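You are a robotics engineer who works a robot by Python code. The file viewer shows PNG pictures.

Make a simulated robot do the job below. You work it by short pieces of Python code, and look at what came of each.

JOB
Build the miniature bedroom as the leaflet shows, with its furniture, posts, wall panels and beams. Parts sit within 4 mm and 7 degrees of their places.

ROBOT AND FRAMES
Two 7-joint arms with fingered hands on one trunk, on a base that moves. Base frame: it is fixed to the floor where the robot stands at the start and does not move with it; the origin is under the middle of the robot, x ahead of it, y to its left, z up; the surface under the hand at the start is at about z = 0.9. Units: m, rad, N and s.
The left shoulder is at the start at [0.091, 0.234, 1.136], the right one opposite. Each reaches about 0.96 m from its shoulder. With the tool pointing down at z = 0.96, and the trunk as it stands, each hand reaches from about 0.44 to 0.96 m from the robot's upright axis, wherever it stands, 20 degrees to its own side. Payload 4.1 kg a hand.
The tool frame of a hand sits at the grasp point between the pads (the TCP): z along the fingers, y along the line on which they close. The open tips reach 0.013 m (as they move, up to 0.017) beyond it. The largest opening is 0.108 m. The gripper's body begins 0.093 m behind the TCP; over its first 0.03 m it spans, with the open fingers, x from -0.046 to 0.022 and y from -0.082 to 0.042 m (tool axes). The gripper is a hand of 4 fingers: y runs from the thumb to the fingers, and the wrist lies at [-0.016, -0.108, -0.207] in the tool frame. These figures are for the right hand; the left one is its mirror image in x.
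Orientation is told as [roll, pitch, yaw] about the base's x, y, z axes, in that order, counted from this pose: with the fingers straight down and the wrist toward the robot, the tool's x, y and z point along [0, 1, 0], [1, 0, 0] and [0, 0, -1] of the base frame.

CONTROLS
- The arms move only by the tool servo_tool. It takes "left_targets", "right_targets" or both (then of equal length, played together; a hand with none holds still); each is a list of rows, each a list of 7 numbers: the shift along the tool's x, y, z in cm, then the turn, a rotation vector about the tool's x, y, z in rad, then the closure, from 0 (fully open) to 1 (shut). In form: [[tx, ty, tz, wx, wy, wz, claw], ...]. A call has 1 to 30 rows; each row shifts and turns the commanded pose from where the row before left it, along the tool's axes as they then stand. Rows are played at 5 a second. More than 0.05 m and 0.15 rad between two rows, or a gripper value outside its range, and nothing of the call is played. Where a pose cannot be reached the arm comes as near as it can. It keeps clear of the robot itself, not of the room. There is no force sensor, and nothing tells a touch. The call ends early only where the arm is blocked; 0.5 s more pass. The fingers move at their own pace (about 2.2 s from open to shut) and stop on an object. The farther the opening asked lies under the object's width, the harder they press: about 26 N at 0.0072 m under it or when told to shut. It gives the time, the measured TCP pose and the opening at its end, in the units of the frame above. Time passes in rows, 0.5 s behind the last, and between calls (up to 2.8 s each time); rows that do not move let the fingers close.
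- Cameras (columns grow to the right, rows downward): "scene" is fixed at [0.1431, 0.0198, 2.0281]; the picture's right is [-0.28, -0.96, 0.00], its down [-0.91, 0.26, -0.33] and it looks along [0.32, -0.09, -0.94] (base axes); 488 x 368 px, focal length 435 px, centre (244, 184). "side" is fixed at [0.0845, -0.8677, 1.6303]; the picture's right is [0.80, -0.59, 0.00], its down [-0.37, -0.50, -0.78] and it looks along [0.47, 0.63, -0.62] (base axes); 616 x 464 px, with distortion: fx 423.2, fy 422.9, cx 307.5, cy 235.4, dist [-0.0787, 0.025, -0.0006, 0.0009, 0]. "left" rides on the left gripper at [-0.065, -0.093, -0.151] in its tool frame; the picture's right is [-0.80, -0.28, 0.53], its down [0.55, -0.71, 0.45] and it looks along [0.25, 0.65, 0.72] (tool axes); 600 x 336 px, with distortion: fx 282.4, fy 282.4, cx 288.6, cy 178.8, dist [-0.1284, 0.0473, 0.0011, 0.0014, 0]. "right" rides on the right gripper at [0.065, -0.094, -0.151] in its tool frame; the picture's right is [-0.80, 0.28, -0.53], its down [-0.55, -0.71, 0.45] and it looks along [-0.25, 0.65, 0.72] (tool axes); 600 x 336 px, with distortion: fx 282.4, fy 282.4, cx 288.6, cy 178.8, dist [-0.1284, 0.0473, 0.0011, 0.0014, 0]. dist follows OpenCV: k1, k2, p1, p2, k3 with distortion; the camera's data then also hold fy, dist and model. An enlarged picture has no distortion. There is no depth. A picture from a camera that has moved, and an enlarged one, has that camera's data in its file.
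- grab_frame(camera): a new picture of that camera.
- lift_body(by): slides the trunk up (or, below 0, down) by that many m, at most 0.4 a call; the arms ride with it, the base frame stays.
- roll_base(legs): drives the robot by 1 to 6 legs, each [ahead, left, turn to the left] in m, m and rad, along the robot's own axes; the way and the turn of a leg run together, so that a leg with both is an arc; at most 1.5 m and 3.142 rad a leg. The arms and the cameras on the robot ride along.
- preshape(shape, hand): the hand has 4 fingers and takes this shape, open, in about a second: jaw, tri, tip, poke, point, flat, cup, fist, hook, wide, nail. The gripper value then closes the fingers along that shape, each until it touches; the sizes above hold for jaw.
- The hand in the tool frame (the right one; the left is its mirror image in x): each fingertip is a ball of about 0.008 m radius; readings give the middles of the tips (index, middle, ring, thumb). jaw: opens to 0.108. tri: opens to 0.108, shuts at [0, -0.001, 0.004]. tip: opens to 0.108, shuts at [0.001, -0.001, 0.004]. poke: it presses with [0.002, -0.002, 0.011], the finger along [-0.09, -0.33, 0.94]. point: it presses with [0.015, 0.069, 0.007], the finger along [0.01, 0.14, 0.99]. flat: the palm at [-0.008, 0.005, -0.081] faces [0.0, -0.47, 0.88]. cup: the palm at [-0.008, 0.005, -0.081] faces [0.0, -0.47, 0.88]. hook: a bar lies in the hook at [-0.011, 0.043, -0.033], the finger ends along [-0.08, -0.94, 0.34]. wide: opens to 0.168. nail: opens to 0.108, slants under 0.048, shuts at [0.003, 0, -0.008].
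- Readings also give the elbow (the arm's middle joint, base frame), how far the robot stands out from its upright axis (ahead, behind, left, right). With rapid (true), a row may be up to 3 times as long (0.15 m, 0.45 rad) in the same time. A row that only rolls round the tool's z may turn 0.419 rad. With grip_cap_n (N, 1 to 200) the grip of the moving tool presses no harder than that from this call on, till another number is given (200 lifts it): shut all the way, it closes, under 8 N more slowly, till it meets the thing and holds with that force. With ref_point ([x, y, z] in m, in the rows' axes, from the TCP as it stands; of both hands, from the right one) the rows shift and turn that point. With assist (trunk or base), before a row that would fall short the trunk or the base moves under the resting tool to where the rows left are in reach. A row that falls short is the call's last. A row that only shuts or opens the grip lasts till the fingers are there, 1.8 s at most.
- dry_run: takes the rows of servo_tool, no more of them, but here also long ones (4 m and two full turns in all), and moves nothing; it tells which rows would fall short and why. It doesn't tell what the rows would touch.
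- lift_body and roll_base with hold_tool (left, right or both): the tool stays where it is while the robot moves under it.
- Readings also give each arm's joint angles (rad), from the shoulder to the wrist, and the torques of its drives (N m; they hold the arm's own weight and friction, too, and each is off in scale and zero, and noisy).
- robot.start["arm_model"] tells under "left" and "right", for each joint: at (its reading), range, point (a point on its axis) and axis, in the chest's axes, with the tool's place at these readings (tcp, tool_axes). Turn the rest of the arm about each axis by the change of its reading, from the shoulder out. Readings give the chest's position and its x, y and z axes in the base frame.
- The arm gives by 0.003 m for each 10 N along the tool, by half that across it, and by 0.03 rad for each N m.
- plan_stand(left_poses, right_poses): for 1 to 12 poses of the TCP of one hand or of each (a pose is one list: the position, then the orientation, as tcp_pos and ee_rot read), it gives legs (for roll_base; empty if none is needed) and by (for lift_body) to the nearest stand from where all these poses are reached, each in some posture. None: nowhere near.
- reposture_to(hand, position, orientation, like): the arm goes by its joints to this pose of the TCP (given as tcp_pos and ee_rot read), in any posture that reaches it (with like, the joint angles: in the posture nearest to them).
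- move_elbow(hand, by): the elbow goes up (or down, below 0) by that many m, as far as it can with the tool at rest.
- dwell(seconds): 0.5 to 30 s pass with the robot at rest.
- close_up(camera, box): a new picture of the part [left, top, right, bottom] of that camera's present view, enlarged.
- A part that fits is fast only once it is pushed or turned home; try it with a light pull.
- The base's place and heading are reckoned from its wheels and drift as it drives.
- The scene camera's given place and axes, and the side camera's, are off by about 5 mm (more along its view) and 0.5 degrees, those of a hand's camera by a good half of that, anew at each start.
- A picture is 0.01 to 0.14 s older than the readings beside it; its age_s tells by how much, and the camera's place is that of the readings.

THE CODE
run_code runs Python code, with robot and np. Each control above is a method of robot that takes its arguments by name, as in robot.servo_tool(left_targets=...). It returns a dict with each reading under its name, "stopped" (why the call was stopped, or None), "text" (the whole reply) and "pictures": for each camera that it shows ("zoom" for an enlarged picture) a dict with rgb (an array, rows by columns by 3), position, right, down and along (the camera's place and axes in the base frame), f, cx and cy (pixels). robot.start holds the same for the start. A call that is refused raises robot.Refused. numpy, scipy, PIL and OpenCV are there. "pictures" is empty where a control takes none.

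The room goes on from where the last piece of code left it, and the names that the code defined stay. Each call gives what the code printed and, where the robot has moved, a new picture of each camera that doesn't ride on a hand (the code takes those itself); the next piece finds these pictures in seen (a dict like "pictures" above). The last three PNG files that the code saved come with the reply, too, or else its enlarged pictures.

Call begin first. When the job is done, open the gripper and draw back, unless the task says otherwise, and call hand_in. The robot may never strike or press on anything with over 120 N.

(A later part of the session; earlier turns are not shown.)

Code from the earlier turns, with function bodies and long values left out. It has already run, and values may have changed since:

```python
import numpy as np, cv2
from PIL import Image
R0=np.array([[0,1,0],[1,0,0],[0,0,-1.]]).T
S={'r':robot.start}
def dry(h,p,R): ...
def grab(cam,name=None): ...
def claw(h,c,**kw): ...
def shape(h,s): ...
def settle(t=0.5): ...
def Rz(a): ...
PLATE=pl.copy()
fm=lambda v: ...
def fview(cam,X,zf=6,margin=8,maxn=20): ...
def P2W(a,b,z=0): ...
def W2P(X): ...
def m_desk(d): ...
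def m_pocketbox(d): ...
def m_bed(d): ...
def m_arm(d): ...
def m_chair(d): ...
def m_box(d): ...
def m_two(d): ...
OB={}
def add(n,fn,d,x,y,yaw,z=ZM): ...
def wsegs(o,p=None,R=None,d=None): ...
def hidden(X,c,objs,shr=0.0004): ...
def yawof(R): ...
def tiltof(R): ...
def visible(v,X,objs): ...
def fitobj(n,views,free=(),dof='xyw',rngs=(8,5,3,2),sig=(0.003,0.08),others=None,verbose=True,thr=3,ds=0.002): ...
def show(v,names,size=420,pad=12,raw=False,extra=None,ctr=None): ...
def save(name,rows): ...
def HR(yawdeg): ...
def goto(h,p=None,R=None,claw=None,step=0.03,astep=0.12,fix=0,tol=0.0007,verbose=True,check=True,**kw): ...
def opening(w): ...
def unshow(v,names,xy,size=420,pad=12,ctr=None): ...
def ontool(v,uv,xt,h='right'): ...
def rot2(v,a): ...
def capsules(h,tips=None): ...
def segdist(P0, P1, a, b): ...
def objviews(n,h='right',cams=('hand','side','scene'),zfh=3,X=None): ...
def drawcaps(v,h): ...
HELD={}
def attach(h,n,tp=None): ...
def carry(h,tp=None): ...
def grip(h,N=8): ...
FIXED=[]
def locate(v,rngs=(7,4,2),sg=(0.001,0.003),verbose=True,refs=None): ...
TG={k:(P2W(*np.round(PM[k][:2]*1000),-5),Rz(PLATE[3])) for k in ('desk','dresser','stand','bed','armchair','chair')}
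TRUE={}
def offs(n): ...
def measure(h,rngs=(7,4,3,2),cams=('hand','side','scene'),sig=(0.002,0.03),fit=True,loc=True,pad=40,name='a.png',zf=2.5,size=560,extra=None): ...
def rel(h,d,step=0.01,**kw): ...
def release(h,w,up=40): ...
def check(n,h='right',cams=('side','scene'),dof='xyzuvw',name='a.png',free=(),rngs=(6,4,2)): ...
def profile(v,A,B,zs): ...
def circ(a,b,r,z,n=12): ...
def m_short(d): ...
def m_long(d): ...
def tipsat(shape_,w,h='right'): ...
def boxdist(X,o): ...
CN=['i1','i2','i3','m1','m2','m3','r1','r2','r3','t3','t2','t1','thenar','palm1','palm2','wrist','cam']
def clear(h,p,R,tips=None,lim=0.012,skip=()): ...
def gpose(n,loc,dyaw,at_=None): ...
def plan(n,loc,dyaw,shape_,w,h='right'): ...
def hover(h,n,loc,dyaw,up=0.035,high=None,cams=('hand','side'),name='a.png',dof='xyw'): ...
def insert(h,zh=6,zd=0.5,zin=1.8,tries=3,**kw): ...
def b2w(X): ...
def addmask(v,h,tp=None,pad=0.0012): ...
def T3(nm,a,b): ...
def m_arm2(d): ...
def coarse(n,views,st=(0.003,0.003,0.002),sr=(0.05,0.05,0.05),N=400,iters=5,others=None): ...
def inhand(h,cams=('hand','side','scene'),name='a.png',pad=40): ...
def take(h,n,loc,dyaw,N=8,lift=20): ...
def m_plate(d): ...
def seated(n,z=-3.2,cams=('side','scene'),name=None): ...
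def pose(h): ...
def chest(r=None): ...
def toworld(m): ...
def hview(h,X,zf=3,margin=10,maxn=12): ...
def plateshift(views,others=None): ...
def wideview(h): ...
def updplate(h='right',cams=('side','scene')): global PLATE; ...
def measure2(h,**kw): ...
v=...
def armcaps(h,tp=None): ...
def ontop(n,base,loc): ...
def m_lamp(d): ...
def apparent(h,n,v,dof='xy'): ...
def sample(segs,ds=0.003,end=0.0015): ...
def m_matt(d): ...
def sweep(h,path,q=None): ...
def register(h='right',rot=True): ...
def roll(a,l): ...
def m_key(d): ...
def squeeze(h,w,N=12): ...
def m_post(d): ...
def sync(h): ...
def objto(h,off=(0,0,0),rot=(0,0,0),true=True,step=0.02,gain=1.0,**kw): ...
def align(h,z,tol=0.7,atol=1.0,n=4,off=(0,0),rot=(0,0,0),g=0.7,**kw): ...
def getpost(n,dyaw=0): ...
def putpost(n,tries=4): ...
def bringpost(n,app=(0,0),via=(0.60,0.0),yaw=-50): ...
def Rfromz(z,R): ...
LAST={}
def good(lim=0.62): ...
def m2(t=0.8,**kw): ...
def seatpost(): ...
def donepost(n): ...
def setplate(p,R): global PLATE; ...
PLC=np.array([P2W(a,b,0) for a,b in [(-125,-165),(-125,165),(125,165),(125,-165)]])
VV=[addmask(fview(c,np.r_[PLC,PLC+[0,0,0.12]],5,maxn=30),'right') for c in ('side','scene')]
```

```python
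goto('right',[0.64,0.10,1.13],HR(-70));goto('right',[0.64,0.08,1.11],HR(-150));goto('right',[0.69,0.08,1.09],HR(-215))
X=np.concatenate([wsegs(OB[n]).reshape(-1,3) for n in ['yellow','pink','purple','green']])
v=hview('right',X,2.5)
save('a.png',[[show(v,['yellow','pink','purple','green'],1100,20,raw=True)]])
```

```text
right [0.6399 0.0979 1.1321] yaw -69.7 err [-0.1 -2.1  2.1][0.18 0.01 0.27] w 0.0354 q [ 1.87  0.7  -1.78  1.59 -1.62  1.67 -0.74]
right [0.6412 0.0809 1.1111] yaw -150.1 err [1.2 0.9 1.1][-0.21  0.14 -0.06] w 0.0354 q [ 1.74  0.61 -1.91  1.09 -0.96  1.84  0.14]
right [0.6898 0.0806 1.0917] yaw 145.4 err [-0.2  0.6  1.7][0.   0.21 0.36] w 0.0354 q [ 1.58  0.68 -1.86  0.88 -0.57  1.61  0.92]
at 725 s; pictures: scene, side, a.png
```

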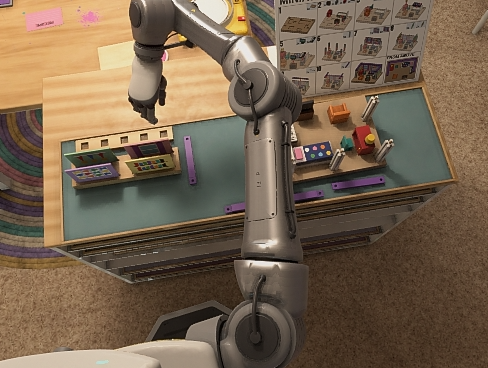

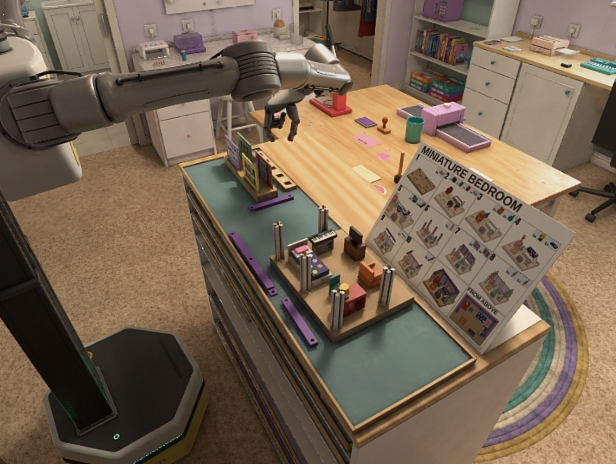

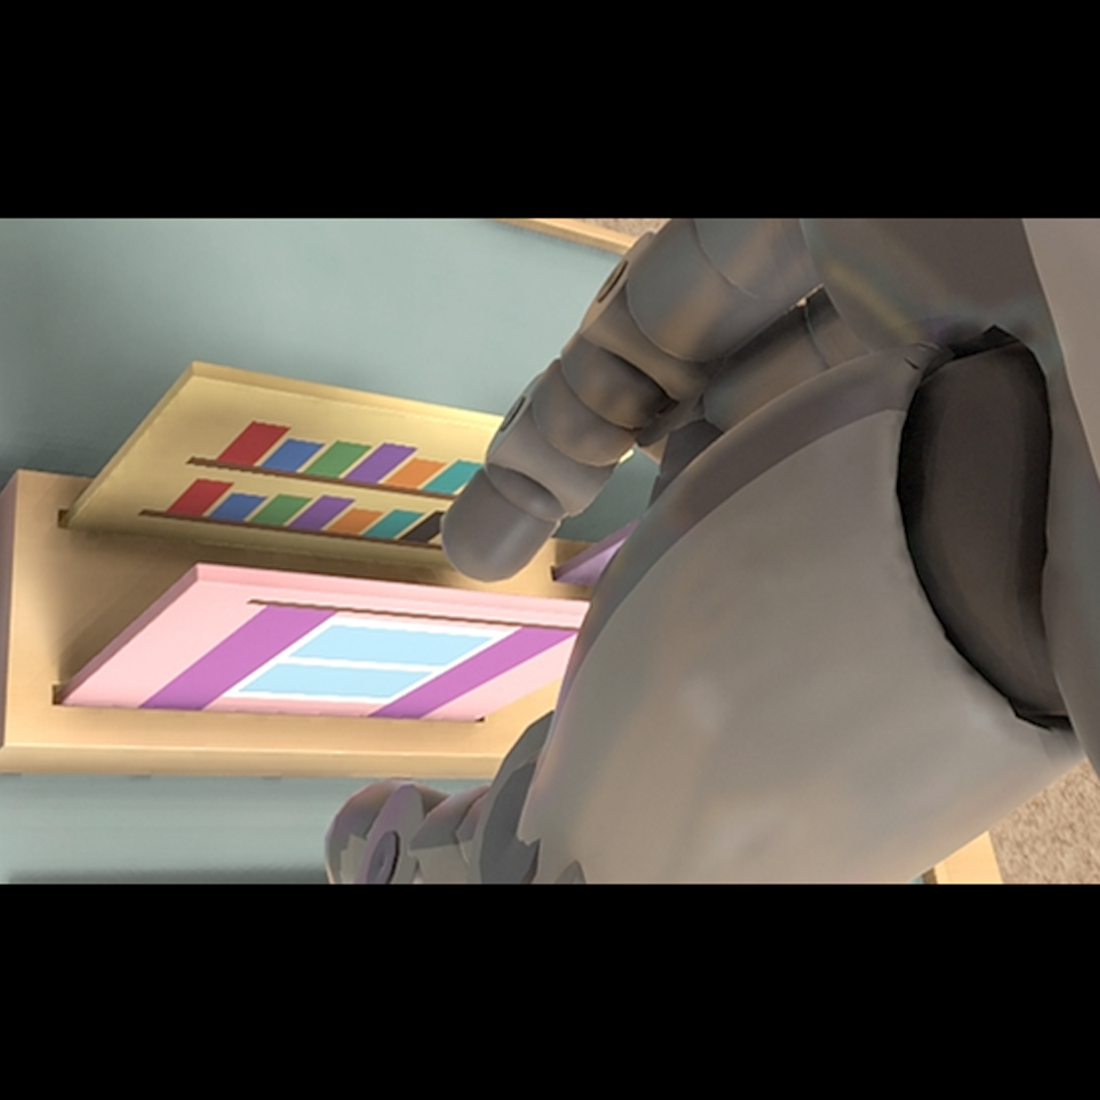

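```python
goto('right',[0.64,0.08,1.11],HR(-150));goto('right',[0.64,0.10,1.13],HR(-70));goto('right',[0.62,0.0,1.13],HR(-7.3))
py=np.degrees(PLATE[3])
def settg(n,a,b,z,dy): TG[n]=(P2W(a,b,z),Rz(PLATE[3]+np.radians(dy)))
settg('pink',-90,-62.5,0,0);settg('purple',-90,62.5,0,0);settg('yellow',-27.5,-125,0,-90);settg('green',-27.5,125,0,-90)
shape('right','tri')
plan('pink',(0,0,91),0,'tri',24)
for n in ['pink','purple']:
    p=TG[n][0]
    print(n);sweep('right',[(p+[0,0,0.23],py),(p+[0,0,0.09],py)])
    sweep('right',[([0.58,-0.1,1.2],-60),(p+[0,0,0.23],-120),(p+[0,0,0.23],py-180),(p+[0,0,0.09],py-180)])
print([j['range'] for j in robot.start['arm_model']['right']['joints']] if 'joints' in robot.start['arm_model']['right'] else robot.start['arm_model']['right'])
```

```text
right [0.6395 0.0799 1.1094] yaw -149.4 err [-0.5 -0.1 -0.6][0.06 0.24 0.57] w 0.0354 q [ 1.75  0.61 -1.92  1.1  -0.96  1.84  0.13]
right [0.6398 0.1006 1.1297] yaw -69.5 err [-0.2  0.6 -0.3][-0.07  0.34  0.5 ] w 0.0354 q [ 1.94  0.67 -1.89  1.58 -1.56  1.59 -0.74]
right [ 0.6186 -0.0013  1.1294] yaw -7.0 err [-1.4 -1.3 -0.6][0.01 0.11 0.25] w 0.0354 q [ 1.96  1.21 -1.97  2.02 -1.96  0.96 -1.64]
pick  [0.657  0.1351 1.0073] -7.2 {'yellow': (3.2, 't2'), 'pink': (8.0, 't3')}
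place [ 0.4746 -0.3859  1.0233] -5.5 {}
pink
fail [ 0.4746 -0.3859  1.1623] -5.500596344311982 0.91 [ 2.05  2.18 -2.17  1.86 -1.56  0.83 -2.97]
[0.58, -0.1, 1.2] -60 [ 2.1   1.28 -2.02  1.97 -1.72  1.49 -1.1 ]
[ 0.4746 -0.3859  1.1623] -120 [ 2.03  1.71 -2.23  1.66 -1.71  1.72 -0.87]
[ 0.4746 -0.3859  1.1623] -185.500596344312 [ 1.82  1.56 -2.25  1.21 -1.1   1.89 -0.14]
[ 0.4746 -0.3859  1.0223] -185.500596344312 [ 1.54  1.44 -2.27  1.18 -1.    1.59 -0.16]
purple
[ 0.4866 -0.2615  1.1623] -5.500596344311982 [ 2.04  2.13 -2.11  2.06 -1.69  0.88 -2.69]
[ 0.4866 -0.2615  1.0223] -5.500596344311982 [ 1.88  1.89 -2.4   2.05 -2.13  0.48 -2.21]
[0.58, -0.1, 1.2] -60 [ 2.1   1.28 -2.02  1.97 -1.72  1.49 -1.1 ]
[ 0.4866 -0.2615  1.1623] -120 [ 2.02  1.53 -2.19  1.84 -1.54  1.75 -0.54]
[ 0.4866 -0.2615  1.1623] -185.500596344312 [ 1.88  1.49 -2.23  1.49 -0.97  1.8   0.2 ]
[ 0.4866 -0.2615  1.0223] -185.500596344312 [ 1.62  1.37 -2.26  1.45 -0.96  1.51  0.15]
{'at': [1.41983, 1.28142, -0.59219, 1.63485, -1.76418, 1.72945, -2.52706], 'range': [[-1.15192, 2.96706], [-0.40143, 2.56563], [-2.56563, 2.56563], [0.03491, 2.51327], [-2.86234, 2.86234], [-2.00713, 2.00713], [-3.00197, 3.00197]], 'point': [[0.0656, -0.1656, 0.0006], [0.0871, -0.2337, 0.0183], [0.1501, -0.3278, 0.0376], [0.3156, -0.5309, 0.1024], [0.3916, -0.4954, 0.174], [0.484, -0.3143, 0.2894], [0.5173, -0.3143, 0.2457]], 'axis': [[-0.0012, -0.9553, 0.2956], [-0.1467, -0.2922, -0.945], [0.5489, -0.8188, 0.168], [-0.6009, -0.2468, 0.7603], [0.5448, 0.5696, 0.6155], [-0.4586, 0.8168, -0.35], [0.6071, 0.0004, -0.7946]], 'slides': [False, False, False, False, False, False, False], 'tcp': [0.5935, -0.298, 0.0831], 'tool_axes': [[-0.0006, 1.0, 0.0001], [1.0, 0.0006, 0.0067], [0.0067, 0.0001, -1.0]]}
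at 734 s; pictures: scene, side
```

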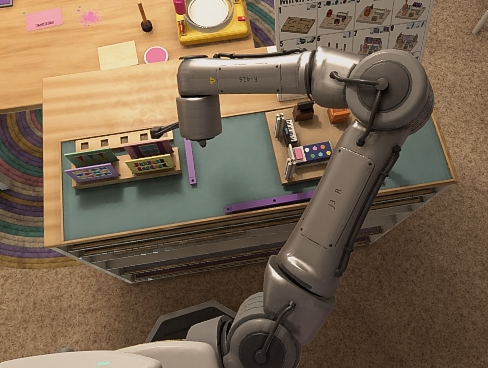

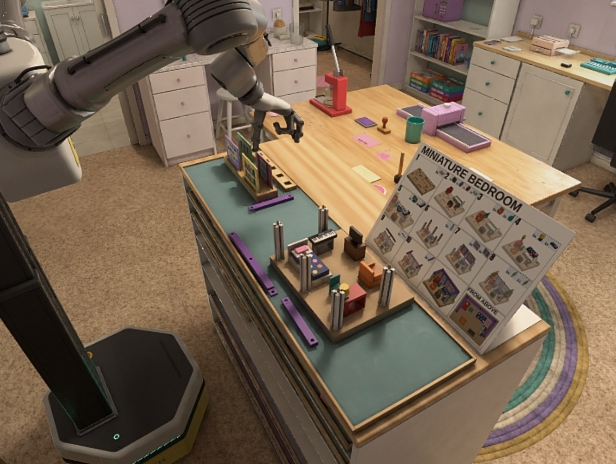

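```python
settg('pink',-90,-62.5,0,0);settg('purple',-90,62.5,0,180)
for n in ['pink','purple']:
  for dy in (0,-180):
    for w in (16,24):
        p,R=gpose(n,(0,0,91),dy);print(n,dy,w,clear('right',p,R,tipsat('tri',w,'right'),lim=0.02))
for n,dy in (('pink',-180),('purple',180)):
    p,R=gpose(n,(0,0,91),-180 if n=='pink' else 0,TG[n]);print(n,yawof(R@R0.T),clear('right',p,R,tipsat('tri',24,'right'),lim=0.03,skip=[n]))
p=OB['pink']['p'];sweep('right',[([0.62,0.05,1.13],-90),(p+[0,0,0.18],-187),(p+[0,0,0.09],-187),(p+[0,0,0.25],-187)])
```

```text
pink 0 16 {'yellow': (4.9, 't2'), 'pink': (4.0, 't3')}
pink 0 24 {'yellow': (3.2, 't2'), 'pink': (8.0, 't3')}
pink -180 16 {'yellow': (-2.4, 'i2'), 'pink': (4.3, 't3')}
pink -180 24 {'yellow': (-4.8, 'i2'), 'pink': (8.3, 't3')}
purple 0 16 {'purple': (4.0, 't3'), 'green': (-2.5, 'i2')}
purple 0 24 {'purple': (8.0, 't3'), 'green': (-5.0, 'i2')}
purple -180 16 {'purple': (4.2, 't3'), 'green': (4.8, 't2')}
purple -180 24 {'purple': (8.2, 't3'), 'green': (3.1, 't2')}
pink 174.49940365568804 {'post2': (24.8, 'r2'), 'lamp': (21.4, 't3')}
purple 174.499403655688 {'post1': (24.8, 'r2')}
[0.62, 0.05, 1.13] -90 [ 1.91  0.74 -1.92  1.56 -1.44  1.67 -0.53]
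[0.657  0.1351 1.0963] -187 [ 1.65  0.53 -1.88  0.88 -0.67  1.75  0.64]
[0.657  0.1351 1.0063] -187 [ 1.53  0.46 -1.92  0.8  -0.71  1.67  0.57]
[0.657  0.1351 1.1663] -187 [ 1.74  0.57 -1.86  0.89 -0.64  1.84  0.67]
at 734 s; pictures: none, as the robot has not moved
```

```python
for nme,(a,b,r) in zip(CN,capsules('right',tipsat('tri',16,'right'))): print(nme,(a*1000).round(0),(b*1000).round(0),round(r*1000,1))
p=OB['purple']['p'];sweep('right',[([0.62,0.05,1.13],-90),([0.62,0.12,1.13],-187),(p+[0,0,0.18],-187),(p+[0,0,0.09],-187),(p+[0,0,0.22],-187)])
```

```text
i1 [ 13.  32. -84.] [ 11.  48. -32.] 11.0
i2 [ 11.  48. -32.] [10. 31. -6.] 10.0
i3 [10. 31. -6.] [ 9. 16.  4.] 8.5
m1 [-10.  32. -84.] [-10.  48. -32.] 11.0
m2 [-10.  48. -32.] [-9. 31. -6.] 10.0
m3 [-9. 31. -6.] [-9. 16.  4.] 8.5
r1 [-30.  32. -84.] [-27.  30. -34.] 11.0
r2 [-27.  30. -34.] [-27.  -2. -38.] 10.0
r3 [-27.  -2. -38.] [-27.  -7. -59.] 8.5
t3 [ -1. -16.   3.] [ -1. -29. -19.] 9.5
t2 [ -1. -29. -19.] [ -2. -40. -56.] 11.0
t1 [ -2. -40. -56.] [  2. -36. -92.] 18.0
thenar [  2. -36. -92.] [  -8.  -55. -135.] 24.0
palm1 [  4.  25. -92.] [  -3.  -50. -135.] 18.0
palm2 [-25.  25. -92.] [ -20.  -50. -135.] 20.0
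wrist [ -14.  -65. -150.] [ -16. -108. -207.] 45.0
[0.62, 0.05, 1.13] -90 [ 1.91  0.74 -1.92  1.56 -1.44  1.67 -0.53]
[0.62, 0.12, 1.13] -187 [ 1.72  0.67 -1.89  1.14 -0.64  1.68  0.72]
[0.6323 0.2894 1.0963] -187 [ 1.7   0.22 -1.9   0.68 -0.54  1.74  0.76]
[0.6323 0.2894 1.0063] -187 [ 1.57  0.13 -1.95  0.57 -0.57  1.68  0.69]
[0.6323 0.2894 1.1363] -187 [ 1.75  0.24 -1.88  0.69 -0.52  1.78  0.79]
at 734 s; pictures: none, as the robot has not moved
```

```python
settg('pink',-90,-62.5,0,180);settg('purple',-90,62.5,0,0)
claw('right',opening(18));settle(0.5)
V=hover('right','pink',(0,0,93),0,up=0.035,high=1.10,cams=('hand','side','scene'),dof='xyw')
print(S['r']['right_fingertips'])
```

```text
right [0.6564 0.1348 1.0997] yaw -7.3 err [-0.6 -0.3 -0.3][-0.16  0.14 -0.09] w 0.0178 q [ 1.9   0.82 -1.88  1.82 -1.95  1.04 -1.46]
right [0.6568 0.1358 1.0437] yaw -7.1 err [-0.2  0.7 -0.6][0.01 0.06 0.14] w 0.0178 q [ 1.82  0.76 -1.91  1.8  -2.06  1.02 -1.36]
pink [0.6566 0.1358 0.9163] P [ 41.09 474.25 -16.01] yaw -7.28 rel -1.78 tilt [-0.1   0.03] {} [(88, 112), (107, 141), (11, 36)]
  moved [-0.4  0.7  0. ]
[[0.0088, 0.0172, 0.0042], [-0.0092, 0.0167, 0.0043], [-0.0278, -0.0073, -0.0597], [0.0001, -0.0176, 0.0028]]
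at 740 s; pictures: scene, side, a.png
```

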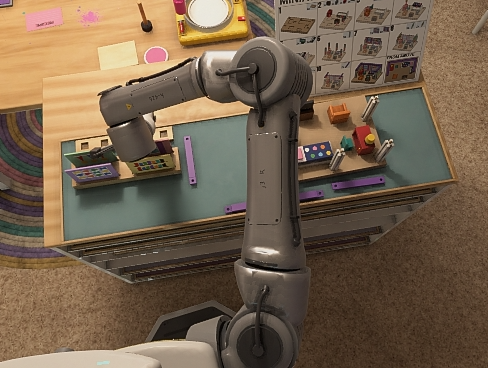

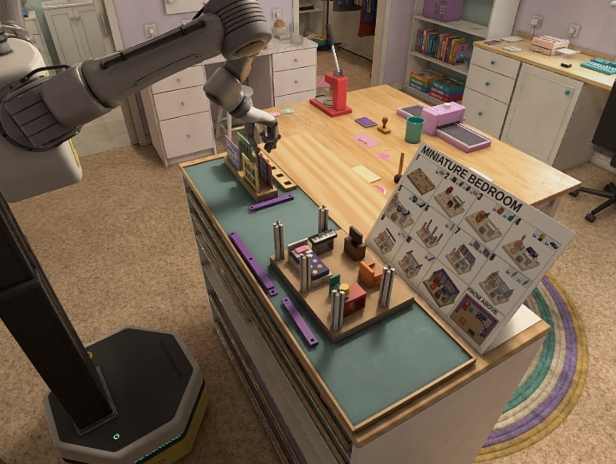

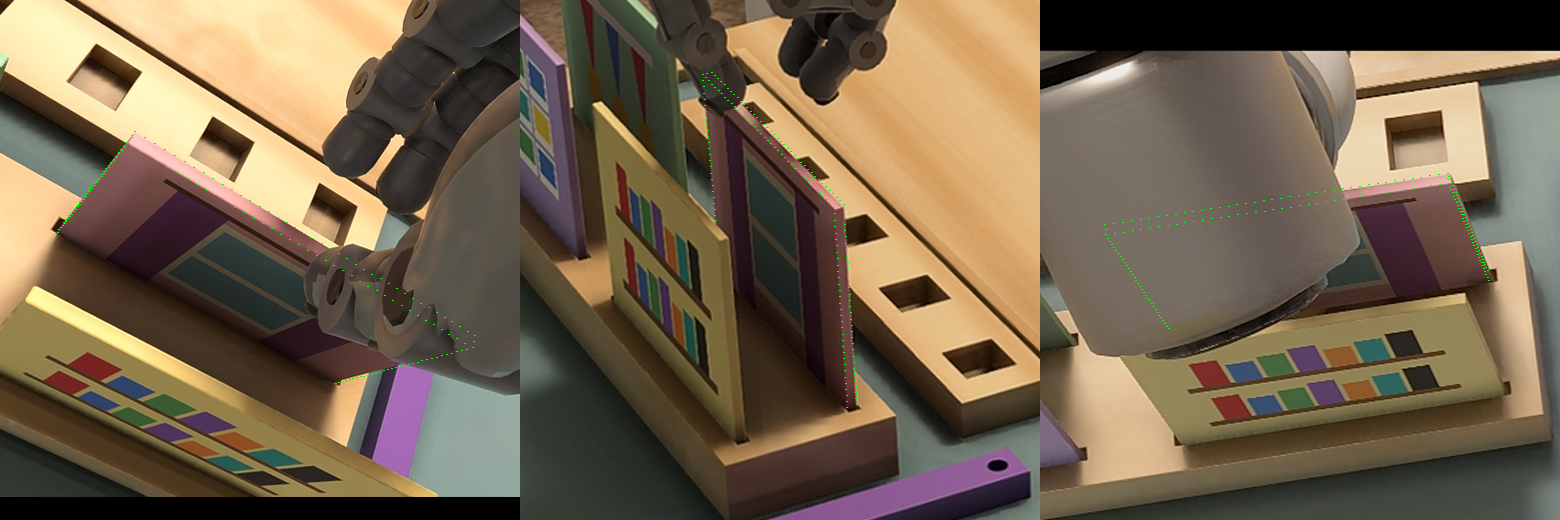

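```python
p,R=gpose('pink',(0,0,93),0);goto('right',p,R,step=0.01,fix=2)
squeeze('right',7,N=10);squeeze('right',0,N=10);settle(1.0);print(S['r']['right_gripper_width'],S['r']['right_fingertips'])
V=objviews('pink','right',('hand','side'));p0=OB['pink']['p'].copy();fitobj('pink',V,dof='xyuvw',rngs=(6,4,2));print((OB['pink']['p']-p0)*1000)
save('a.png',[[show(v,['pink','rack'],800,20) for v in V]])
```

```text
right [0.6572 0.1338 1.009 ] yaw -7.1 err [ 0.7 -2.  -0.3][0.01 0.06 0.18] w 0.0178 q [ 1.76  0.72 -1.92  1.78 -2.13  1.01 -1.31]
w 0.0068 [[8.8, 9.6, 4.1], [-9.9, 8.6, 4.5], [-27.4, -5.8, -65.3], [1.1, -9.6, 2.8]]
w 0.0047 [[9.0, 8.1, 3.3], [-9.2, 7.2, 3.8], [-27.0, -5.2, -70.8], [1.2, -8.3, 2.2]]
0.0043 [[0.009, 0.0081, 0.0033], [-0.0092, 0.0072, 0.0038], [-0.027, -0.0052, -0.0708], [0.0012, -0.0083, 0.0022]]
pink [0.6561 0.1356 0.9163] P [ 40.59 474.03 -16.01] yaw -7.33 rel -1.83 tilt [ 0.97 -0.29] {} [(45, 47), (124, 130)]
[-0.5215 -0.1732  0.0078]
at 747 s; pictures: scene, side, a.png
```

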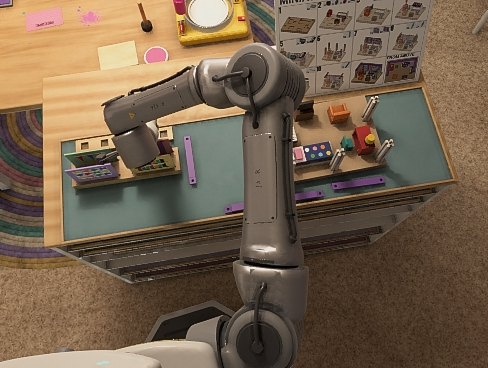

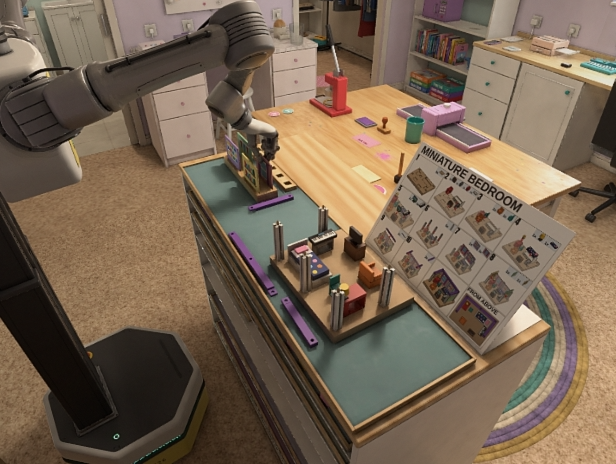

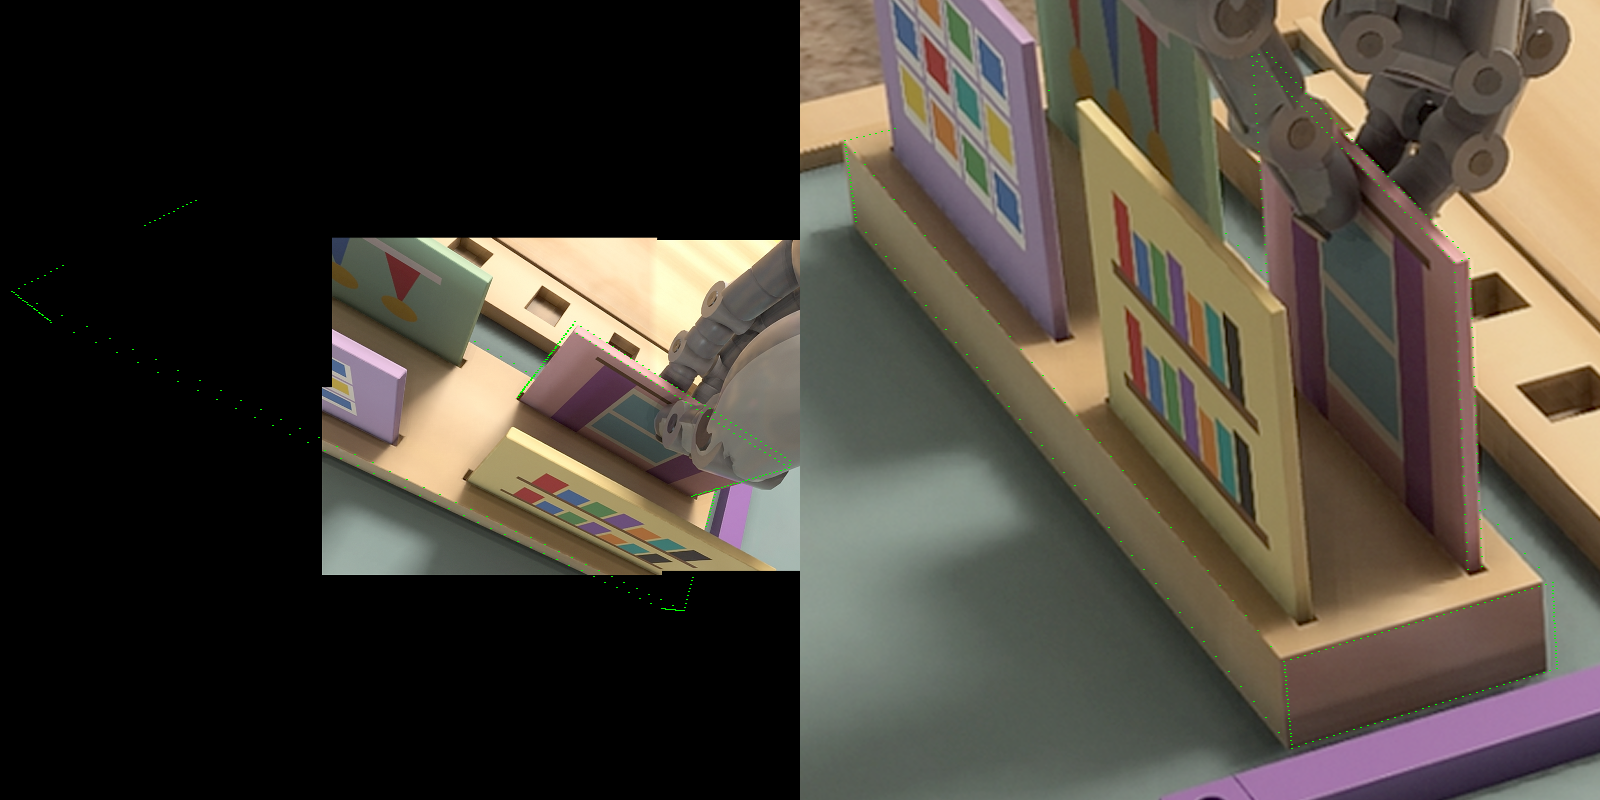

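```python
attach('right','pink');rel('right',(0,0,36),step=0.005);settle(1.0);print(S['r']['right_gripper_width'],S['r']['right_fingertips'])
V=inhand('right',cams=('hand','side','scene'),name=None)
save('a.png',[[show(v,'pink',640,30) for v in V]])
```

```text
0.0025 [[0.0102, 0.009, 0.0037], [-0.0095, 0.0069, 0.0042], [-0.027, -0.0052, -0.0708], [0.0009, -0.0081, 0.0027]]
  coarse [-1.  -1.3 -2.1][-0.71  2.39 -4.31]
pink [0.6522 0.1336 0.9494] P [ 36.97 471.68  17.06] yaw -11.9 rel -6.4 tilt [3.43 0.35] {} [(164, 173), (74, 183), (65, 71)]
  rel [-0.3735 -3.6855 96.3102]
at 750 s; pictures: scene, side, a.png
```

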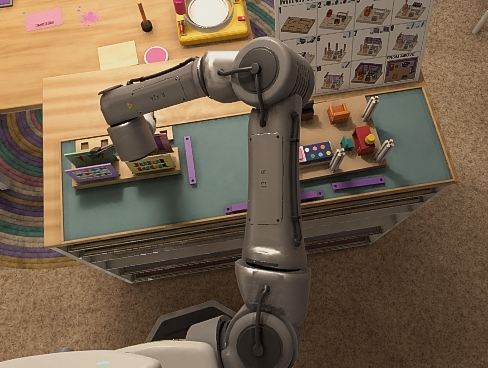

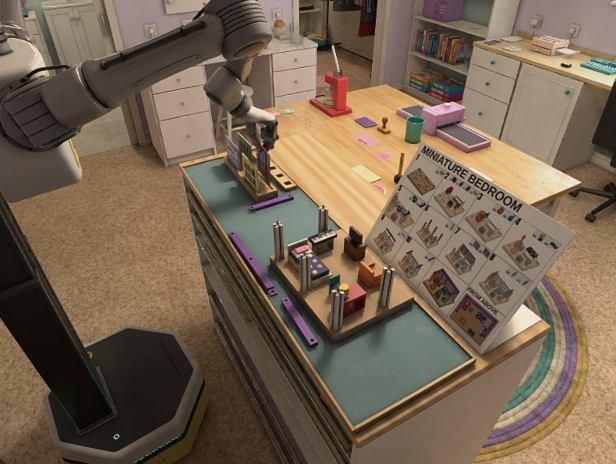

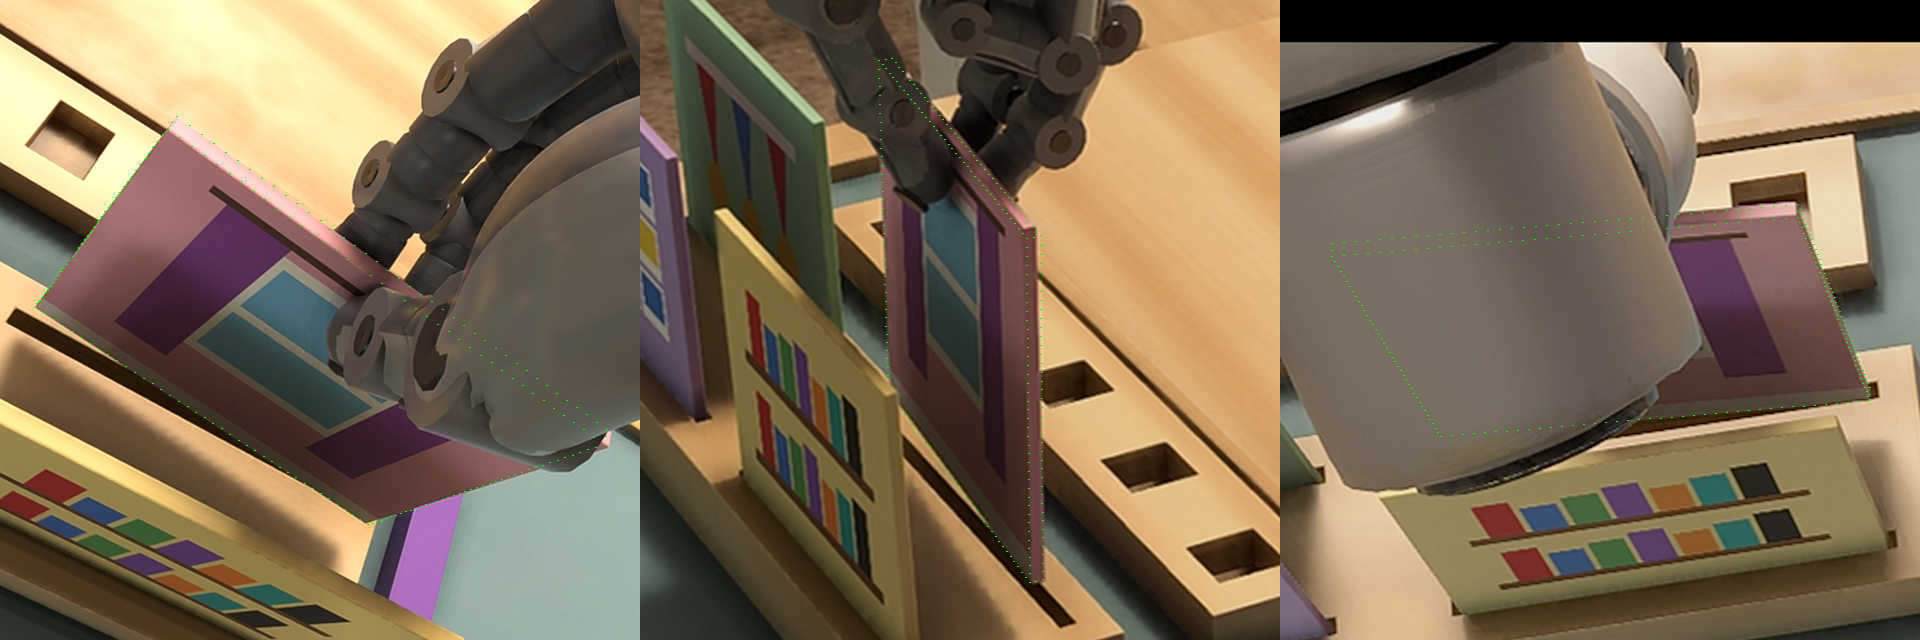

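```python
o=OB['pink'];o['d']['h']=103.5
coarse('pink',V,st=(0.002,0.002,0.002),sr=(0.02,0.02,0.02))
fitobj('pink',V,free=('h',),dof='xyzuvw',rngs=(6,4,3,2),sig=(0.003,0.04));attach('right','pink');print(HELD['right'][1]*1000)
save('a.png',[[show(v,'pink',640,30) for v in V]])
```

```text
coarse [-0.1  0.1 -1.6][-0.37 -0.79 -0.03]
pink [0.6528 0.1335 0.9478] P [ 37.53 471.58  15.45] yaw -11.88 rel -6.37 tilt [2.5  0.45] {'h': np.float64(103.2)} [(173, 178), (109, 193), (64, 72)]
[-0.4504 -3.1222 97.9206]
at 750 s; pictures: a.png
```

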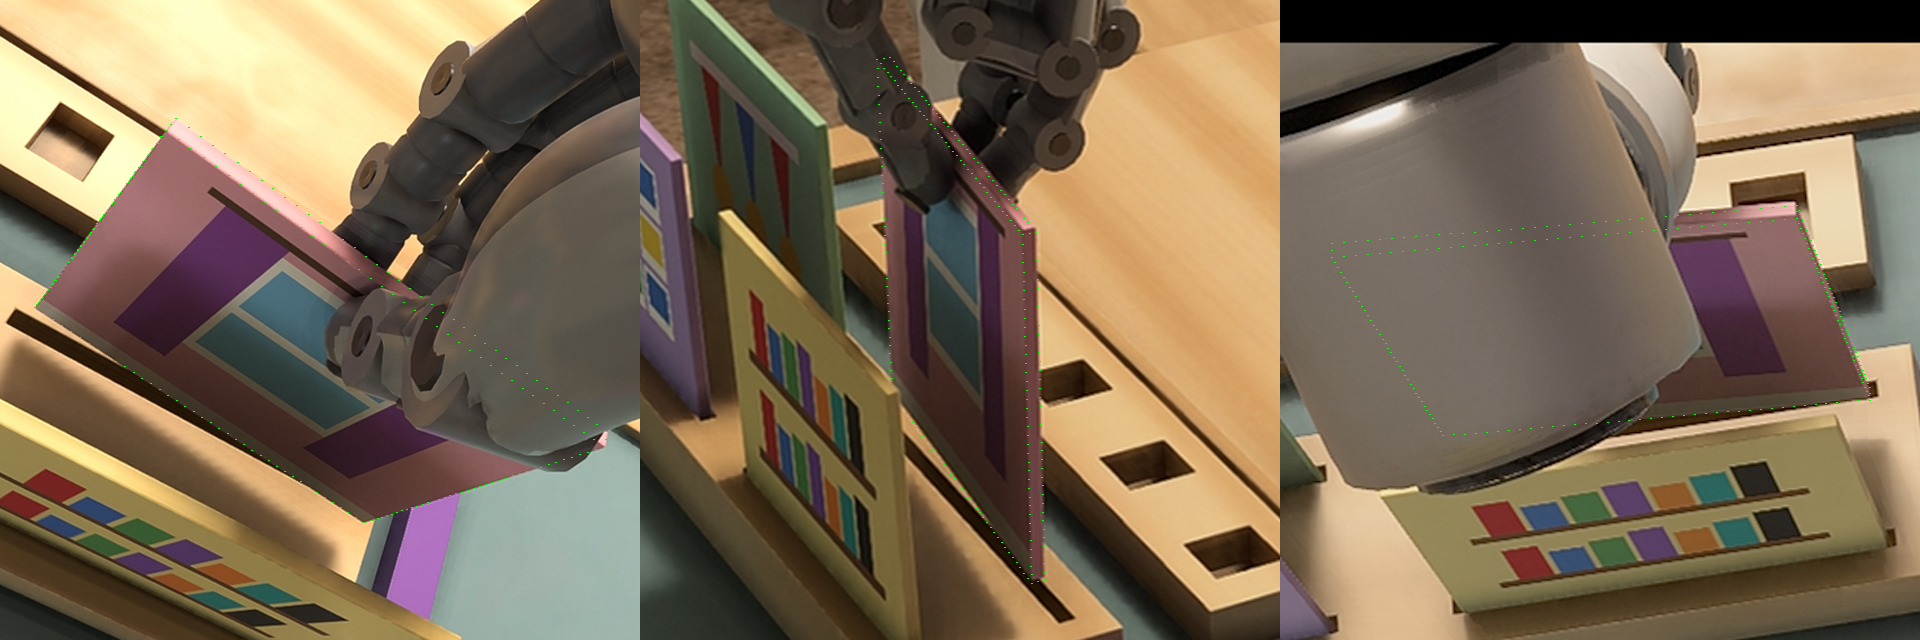

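```python
for n in ['yellow','purple','green']:
    o=OB[n];o['p']=o['p']-[0,0,(103.4-o['d']['h'])/1000];o['d']['h']=103.4
rel('right',(0,0,135),step=0.02)
goto('right',[0.58,-0.08,1.19],HR(-90),astep=0.1)
objto('right',(0,0,140),true=False,step=0.025,astep=0.1)
def postsegs(ns): return np.concatenate([wsegs(OB[k]) for k in ns])
V=m2(1.0,extra=postsegs(['post2','post4']),pad=60)
print(S['r']['right_gripper_width'])
```

```text
right [ 0.5804 -0.0804  1.1907] yaw -89.4 err [ 0.4 -0.4  0.7][0.11 0.   0.56] w 0.0027 q [ 2.08  1.1  -2.06  1.81 -1.48  1.65 -0.68]
right [ 0.4806 -0.3878  1.1689] yaw 179.9 err [ 4.9 -2.3 -1.4][-0.06 -0.31  0.62] w 0.0026 q [ 1.88  1.52 -2.31  1.21 -1.14  1.91 -0.22]
  cam [-2.6 -0.4  0.5][-0.03 -0.01  0.05] 620 742
  in-hand change [0. 0. 0.][ 0.  0. -0.]
  OFFSET mm [  6.78  -1.2  139.11] deg [-0.09 -0.18  0.24]
  coarse [ 0.4 -0.   1.4][ 0.17  0.11 -0.51]
  cam [-2.5 -0.4  0.5][-0.03  0.    0.05] 618 744
pink [ 0.4817 -0.3875  1.0726] P [-82.79 -63.4  140.25] yaw 174.31 rel 179.81 tilt [-0.14 -0.2 ] {} [(108, 179), (109, 147), (128, 131)]
  in-hand change [-0.1 -0.1  0.2][ 0.11 -0.12 -0.09]
  OFFSET mm [  7.21  -0.9  140.25] deg [ 0.2  -0.14 -0.19]
0.0026
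at 762 s; pictures: scene, side, a.png
```

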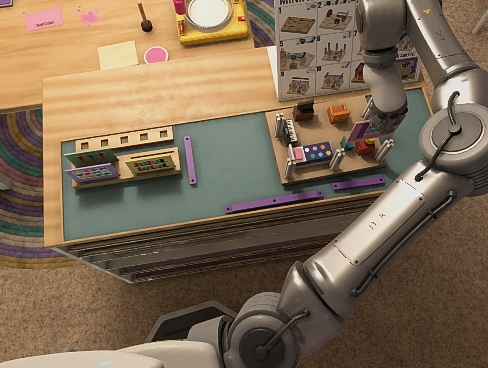

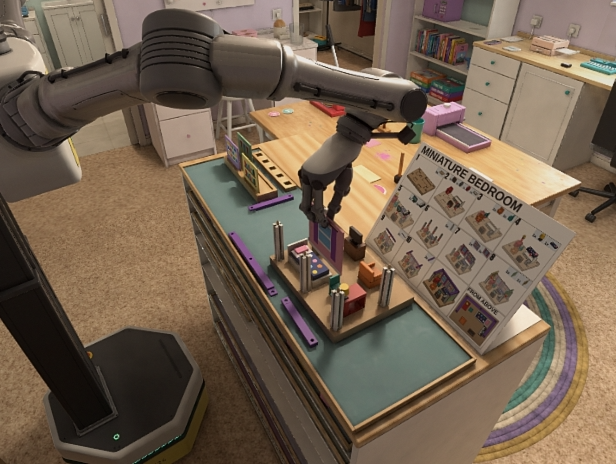

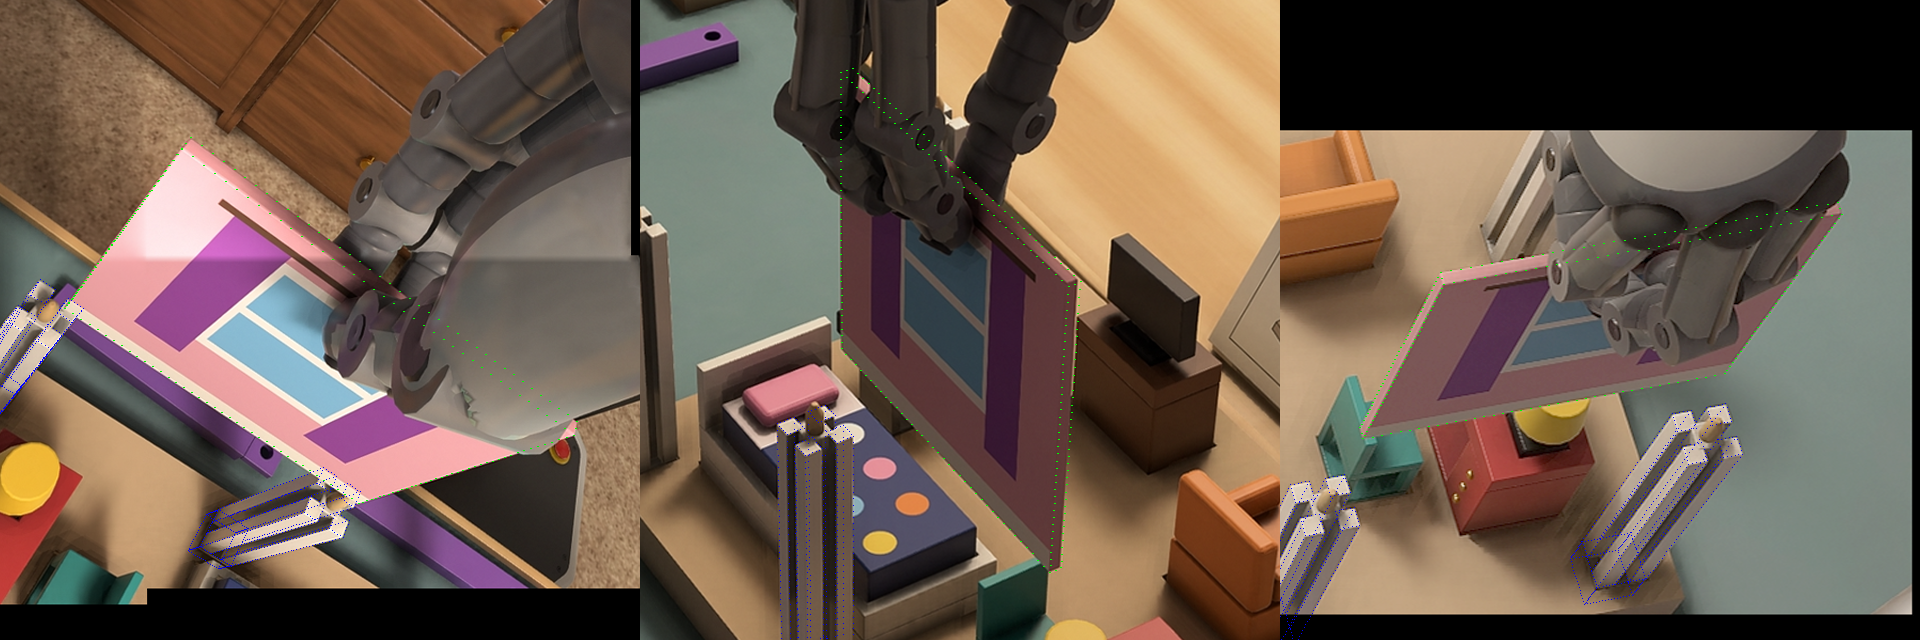

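```python
fitobj('pink',V,free=('h','lb','la'),dof='xyzuvw',rngs=(4,3,2,2),sig=(0.002,0.03));attach('right','pink',TRUE['right'])
def corners(n):
    o=OB[n];out=[]
    for z in (0,o['d']['h']):
      for s in (1,-1):
        loc=np.array([0,s*o['d']['lb']/2,z])/1000
        d=((o['p']+o['R']@loc)-(TG[n][0]+TG[n][1]@loc))@Rz(PLATE[3])*1000;P=W2P(TG[n][0]+TG[n][1]@loc)
        out.append(d);print('   corner',P.round(0),'err',d.round(2))
    return np.array(out)
objto('right',(0,0,112),step=0.006)
EX=postsegs(['post2','post4'])
V=m2(1.0,extra=EX,pad=40);c=corners('pink')
```

```text
pink [ 0.4819 -0.3876  1.072 ] P [-82.62 -63.46 139.72] yaw 174.38 rel 179.88 tilt [-0.24 -0.14] {'h': np.float64(104.0), 'lb': np.float64(114.8), 'la': np.float64(3.6)} [(161, 180), (89, 149), (129, 132)]
  cam [-0.6 -0.3  0.3][-0.02 -0.06 -0.05] 582 699
  in-hand change [ 0. -0.  0.][-0.  0. -0.]
  OFFSET mm [ -1.36  -0.83 112.09] deg [ 0.22  0.26 -0.09]
  coarse [ 0.1 -0.4  0. ][-0.91 -0.14 -0.47]
  cam [-0.7 -0.2  0.4][-0.02 -0.07 -0.05] 583 701
pink [ 0.4734 -0.3877  1.0443] P [-91.02 -64.43 111.94] yaw 173.86 rel 179.36 tilt [-0.03  0.57] {} [(170, 179), (113, 144), (134, 136)]
  in-hand change [-0.1 -0.1  0.2][ 0.07 -0.11  0.07]
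  OFFSET mm [ -1.02  -1.93 111.94] deg [-0.57 -0.03 -0.64]
   corner [ -90. -120.    0.] err [ -1.66  -1.92 112.51]
   corner [-90.  -5.   0.] err [ -0.38  -1.93 111.37]
   corner [ -90. -120.  104.] err [ -1.71  -0.89 112.5 ]
   corner [-90.  -5. 104.] err [ -0.43  -0.9  111.37]
at 764 s; pictures: scene, side, a.png
```

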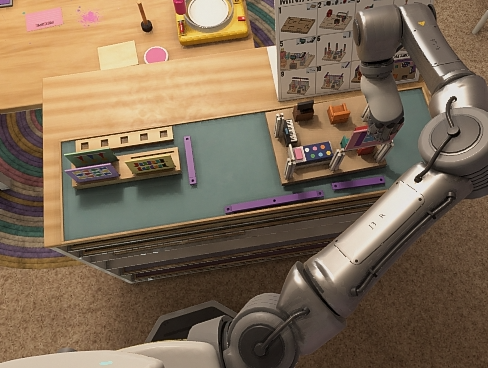

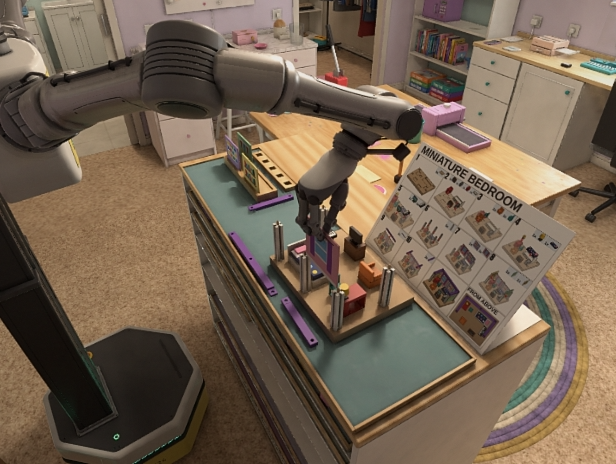

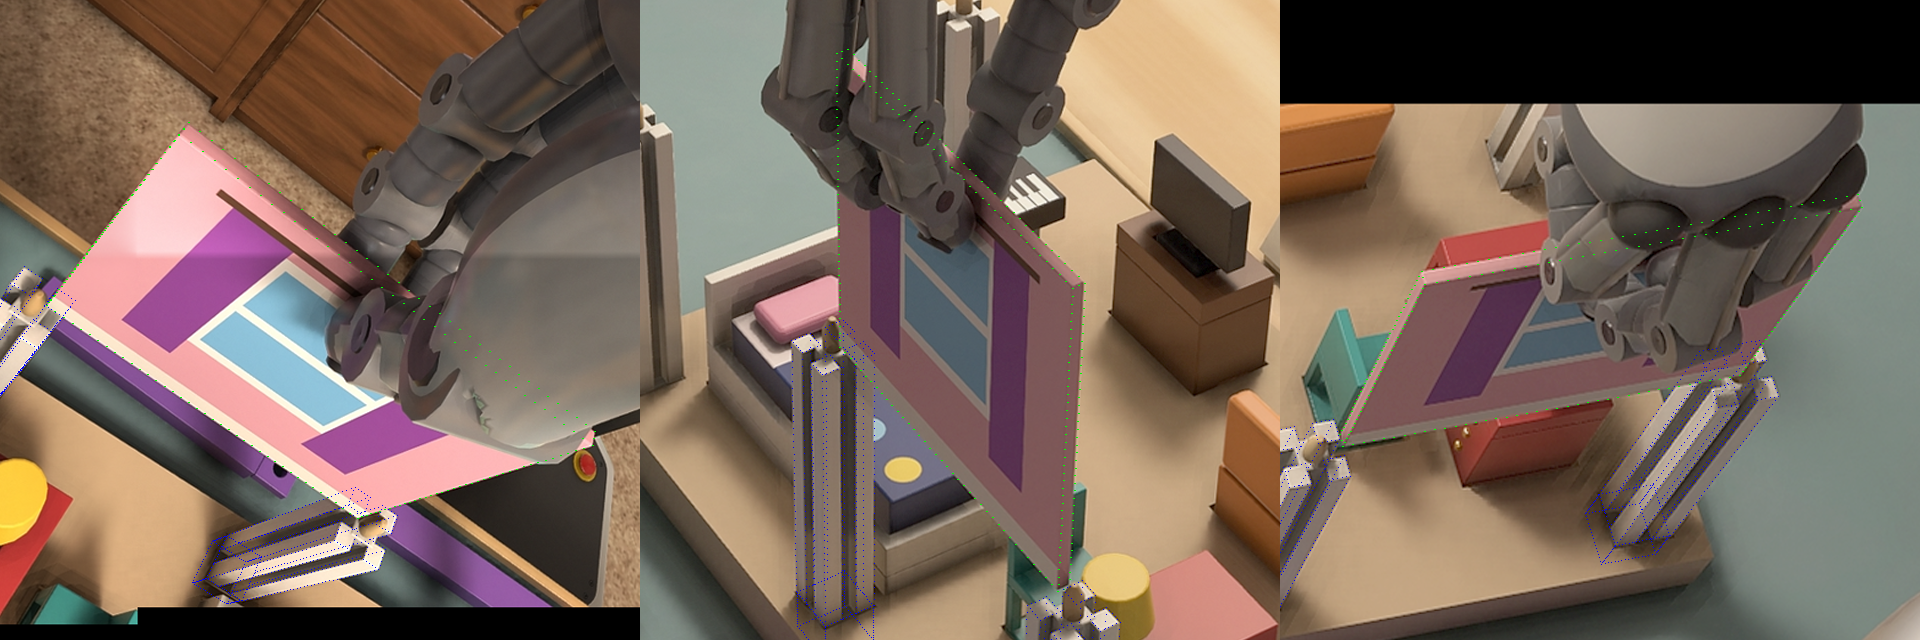

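```python
for n in ['yellow','purple','green']:
    o=OB[n];o['p']=o['p']-[0,0,(104-o['d']['h'])/1000];o['d']['h']=104.0;o['d']['lb']=114.6;o['d']['la']=3.7
def alignpanel(z=108.5,tol=(0.4,0.7),n=5,g=0.8,rot=(0,0,0)):
    nm=HELD['right'][0]
    for i in range(n):
        objto('right',(0,0,z),rot,step=0.003,gain=g);V=m2(0.8,extra=EX,pad=40);c=corners(nm)
        if np.abs(c[:2,0]).max()<tol[0] and np.abs(c[:2,1]).max()<tol[1]: break
    return V
V=alignpanel(n=3)
```

```text
cam [-0.5 -1.   0.7][ 0.02 -0.07  0.04] 621 705
  in-hand change [-0.  0.  0.][0. 0. 0.]
  OFFSET mm [ -0.22   0.42 108.55] deg [-0.1   0.01 -0.12]
  coarse [0.  0.  0.3][0.11 0.01 0.18]
  cam [-0.5 -1.   0.7][ 0.02 -0.07  0.04] 620 701
pink [ 0.4745 -0.3856  1.0409] P [-90.21 -62.15 108.58] yaw 174.38 rel 179.88 tilt [0.01 0.12] {} [(169, 180), (121, 146), (125, 132)]
  in-hand change [ 0.2 -0.   0.3][0.01 0.12 0.19]
  OFFSET mm [ -0.21   0.35 108.58] deg [-0.12  0.01 -0.12]
   corner [ -90. -120.    0.] err [ -0.33   0.35 108.7 ]
   corner [-90.  -5.   0.] err [ -0.09   0.35 108.45]
   corner [ -90. -120.  104.] err [ -0.32   0.58 108.7 ]
   corner [-90.  -5. 104.] err [ -0.08   0.57 108.45]
at 766 s; pictures: scene, side, a.png
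```

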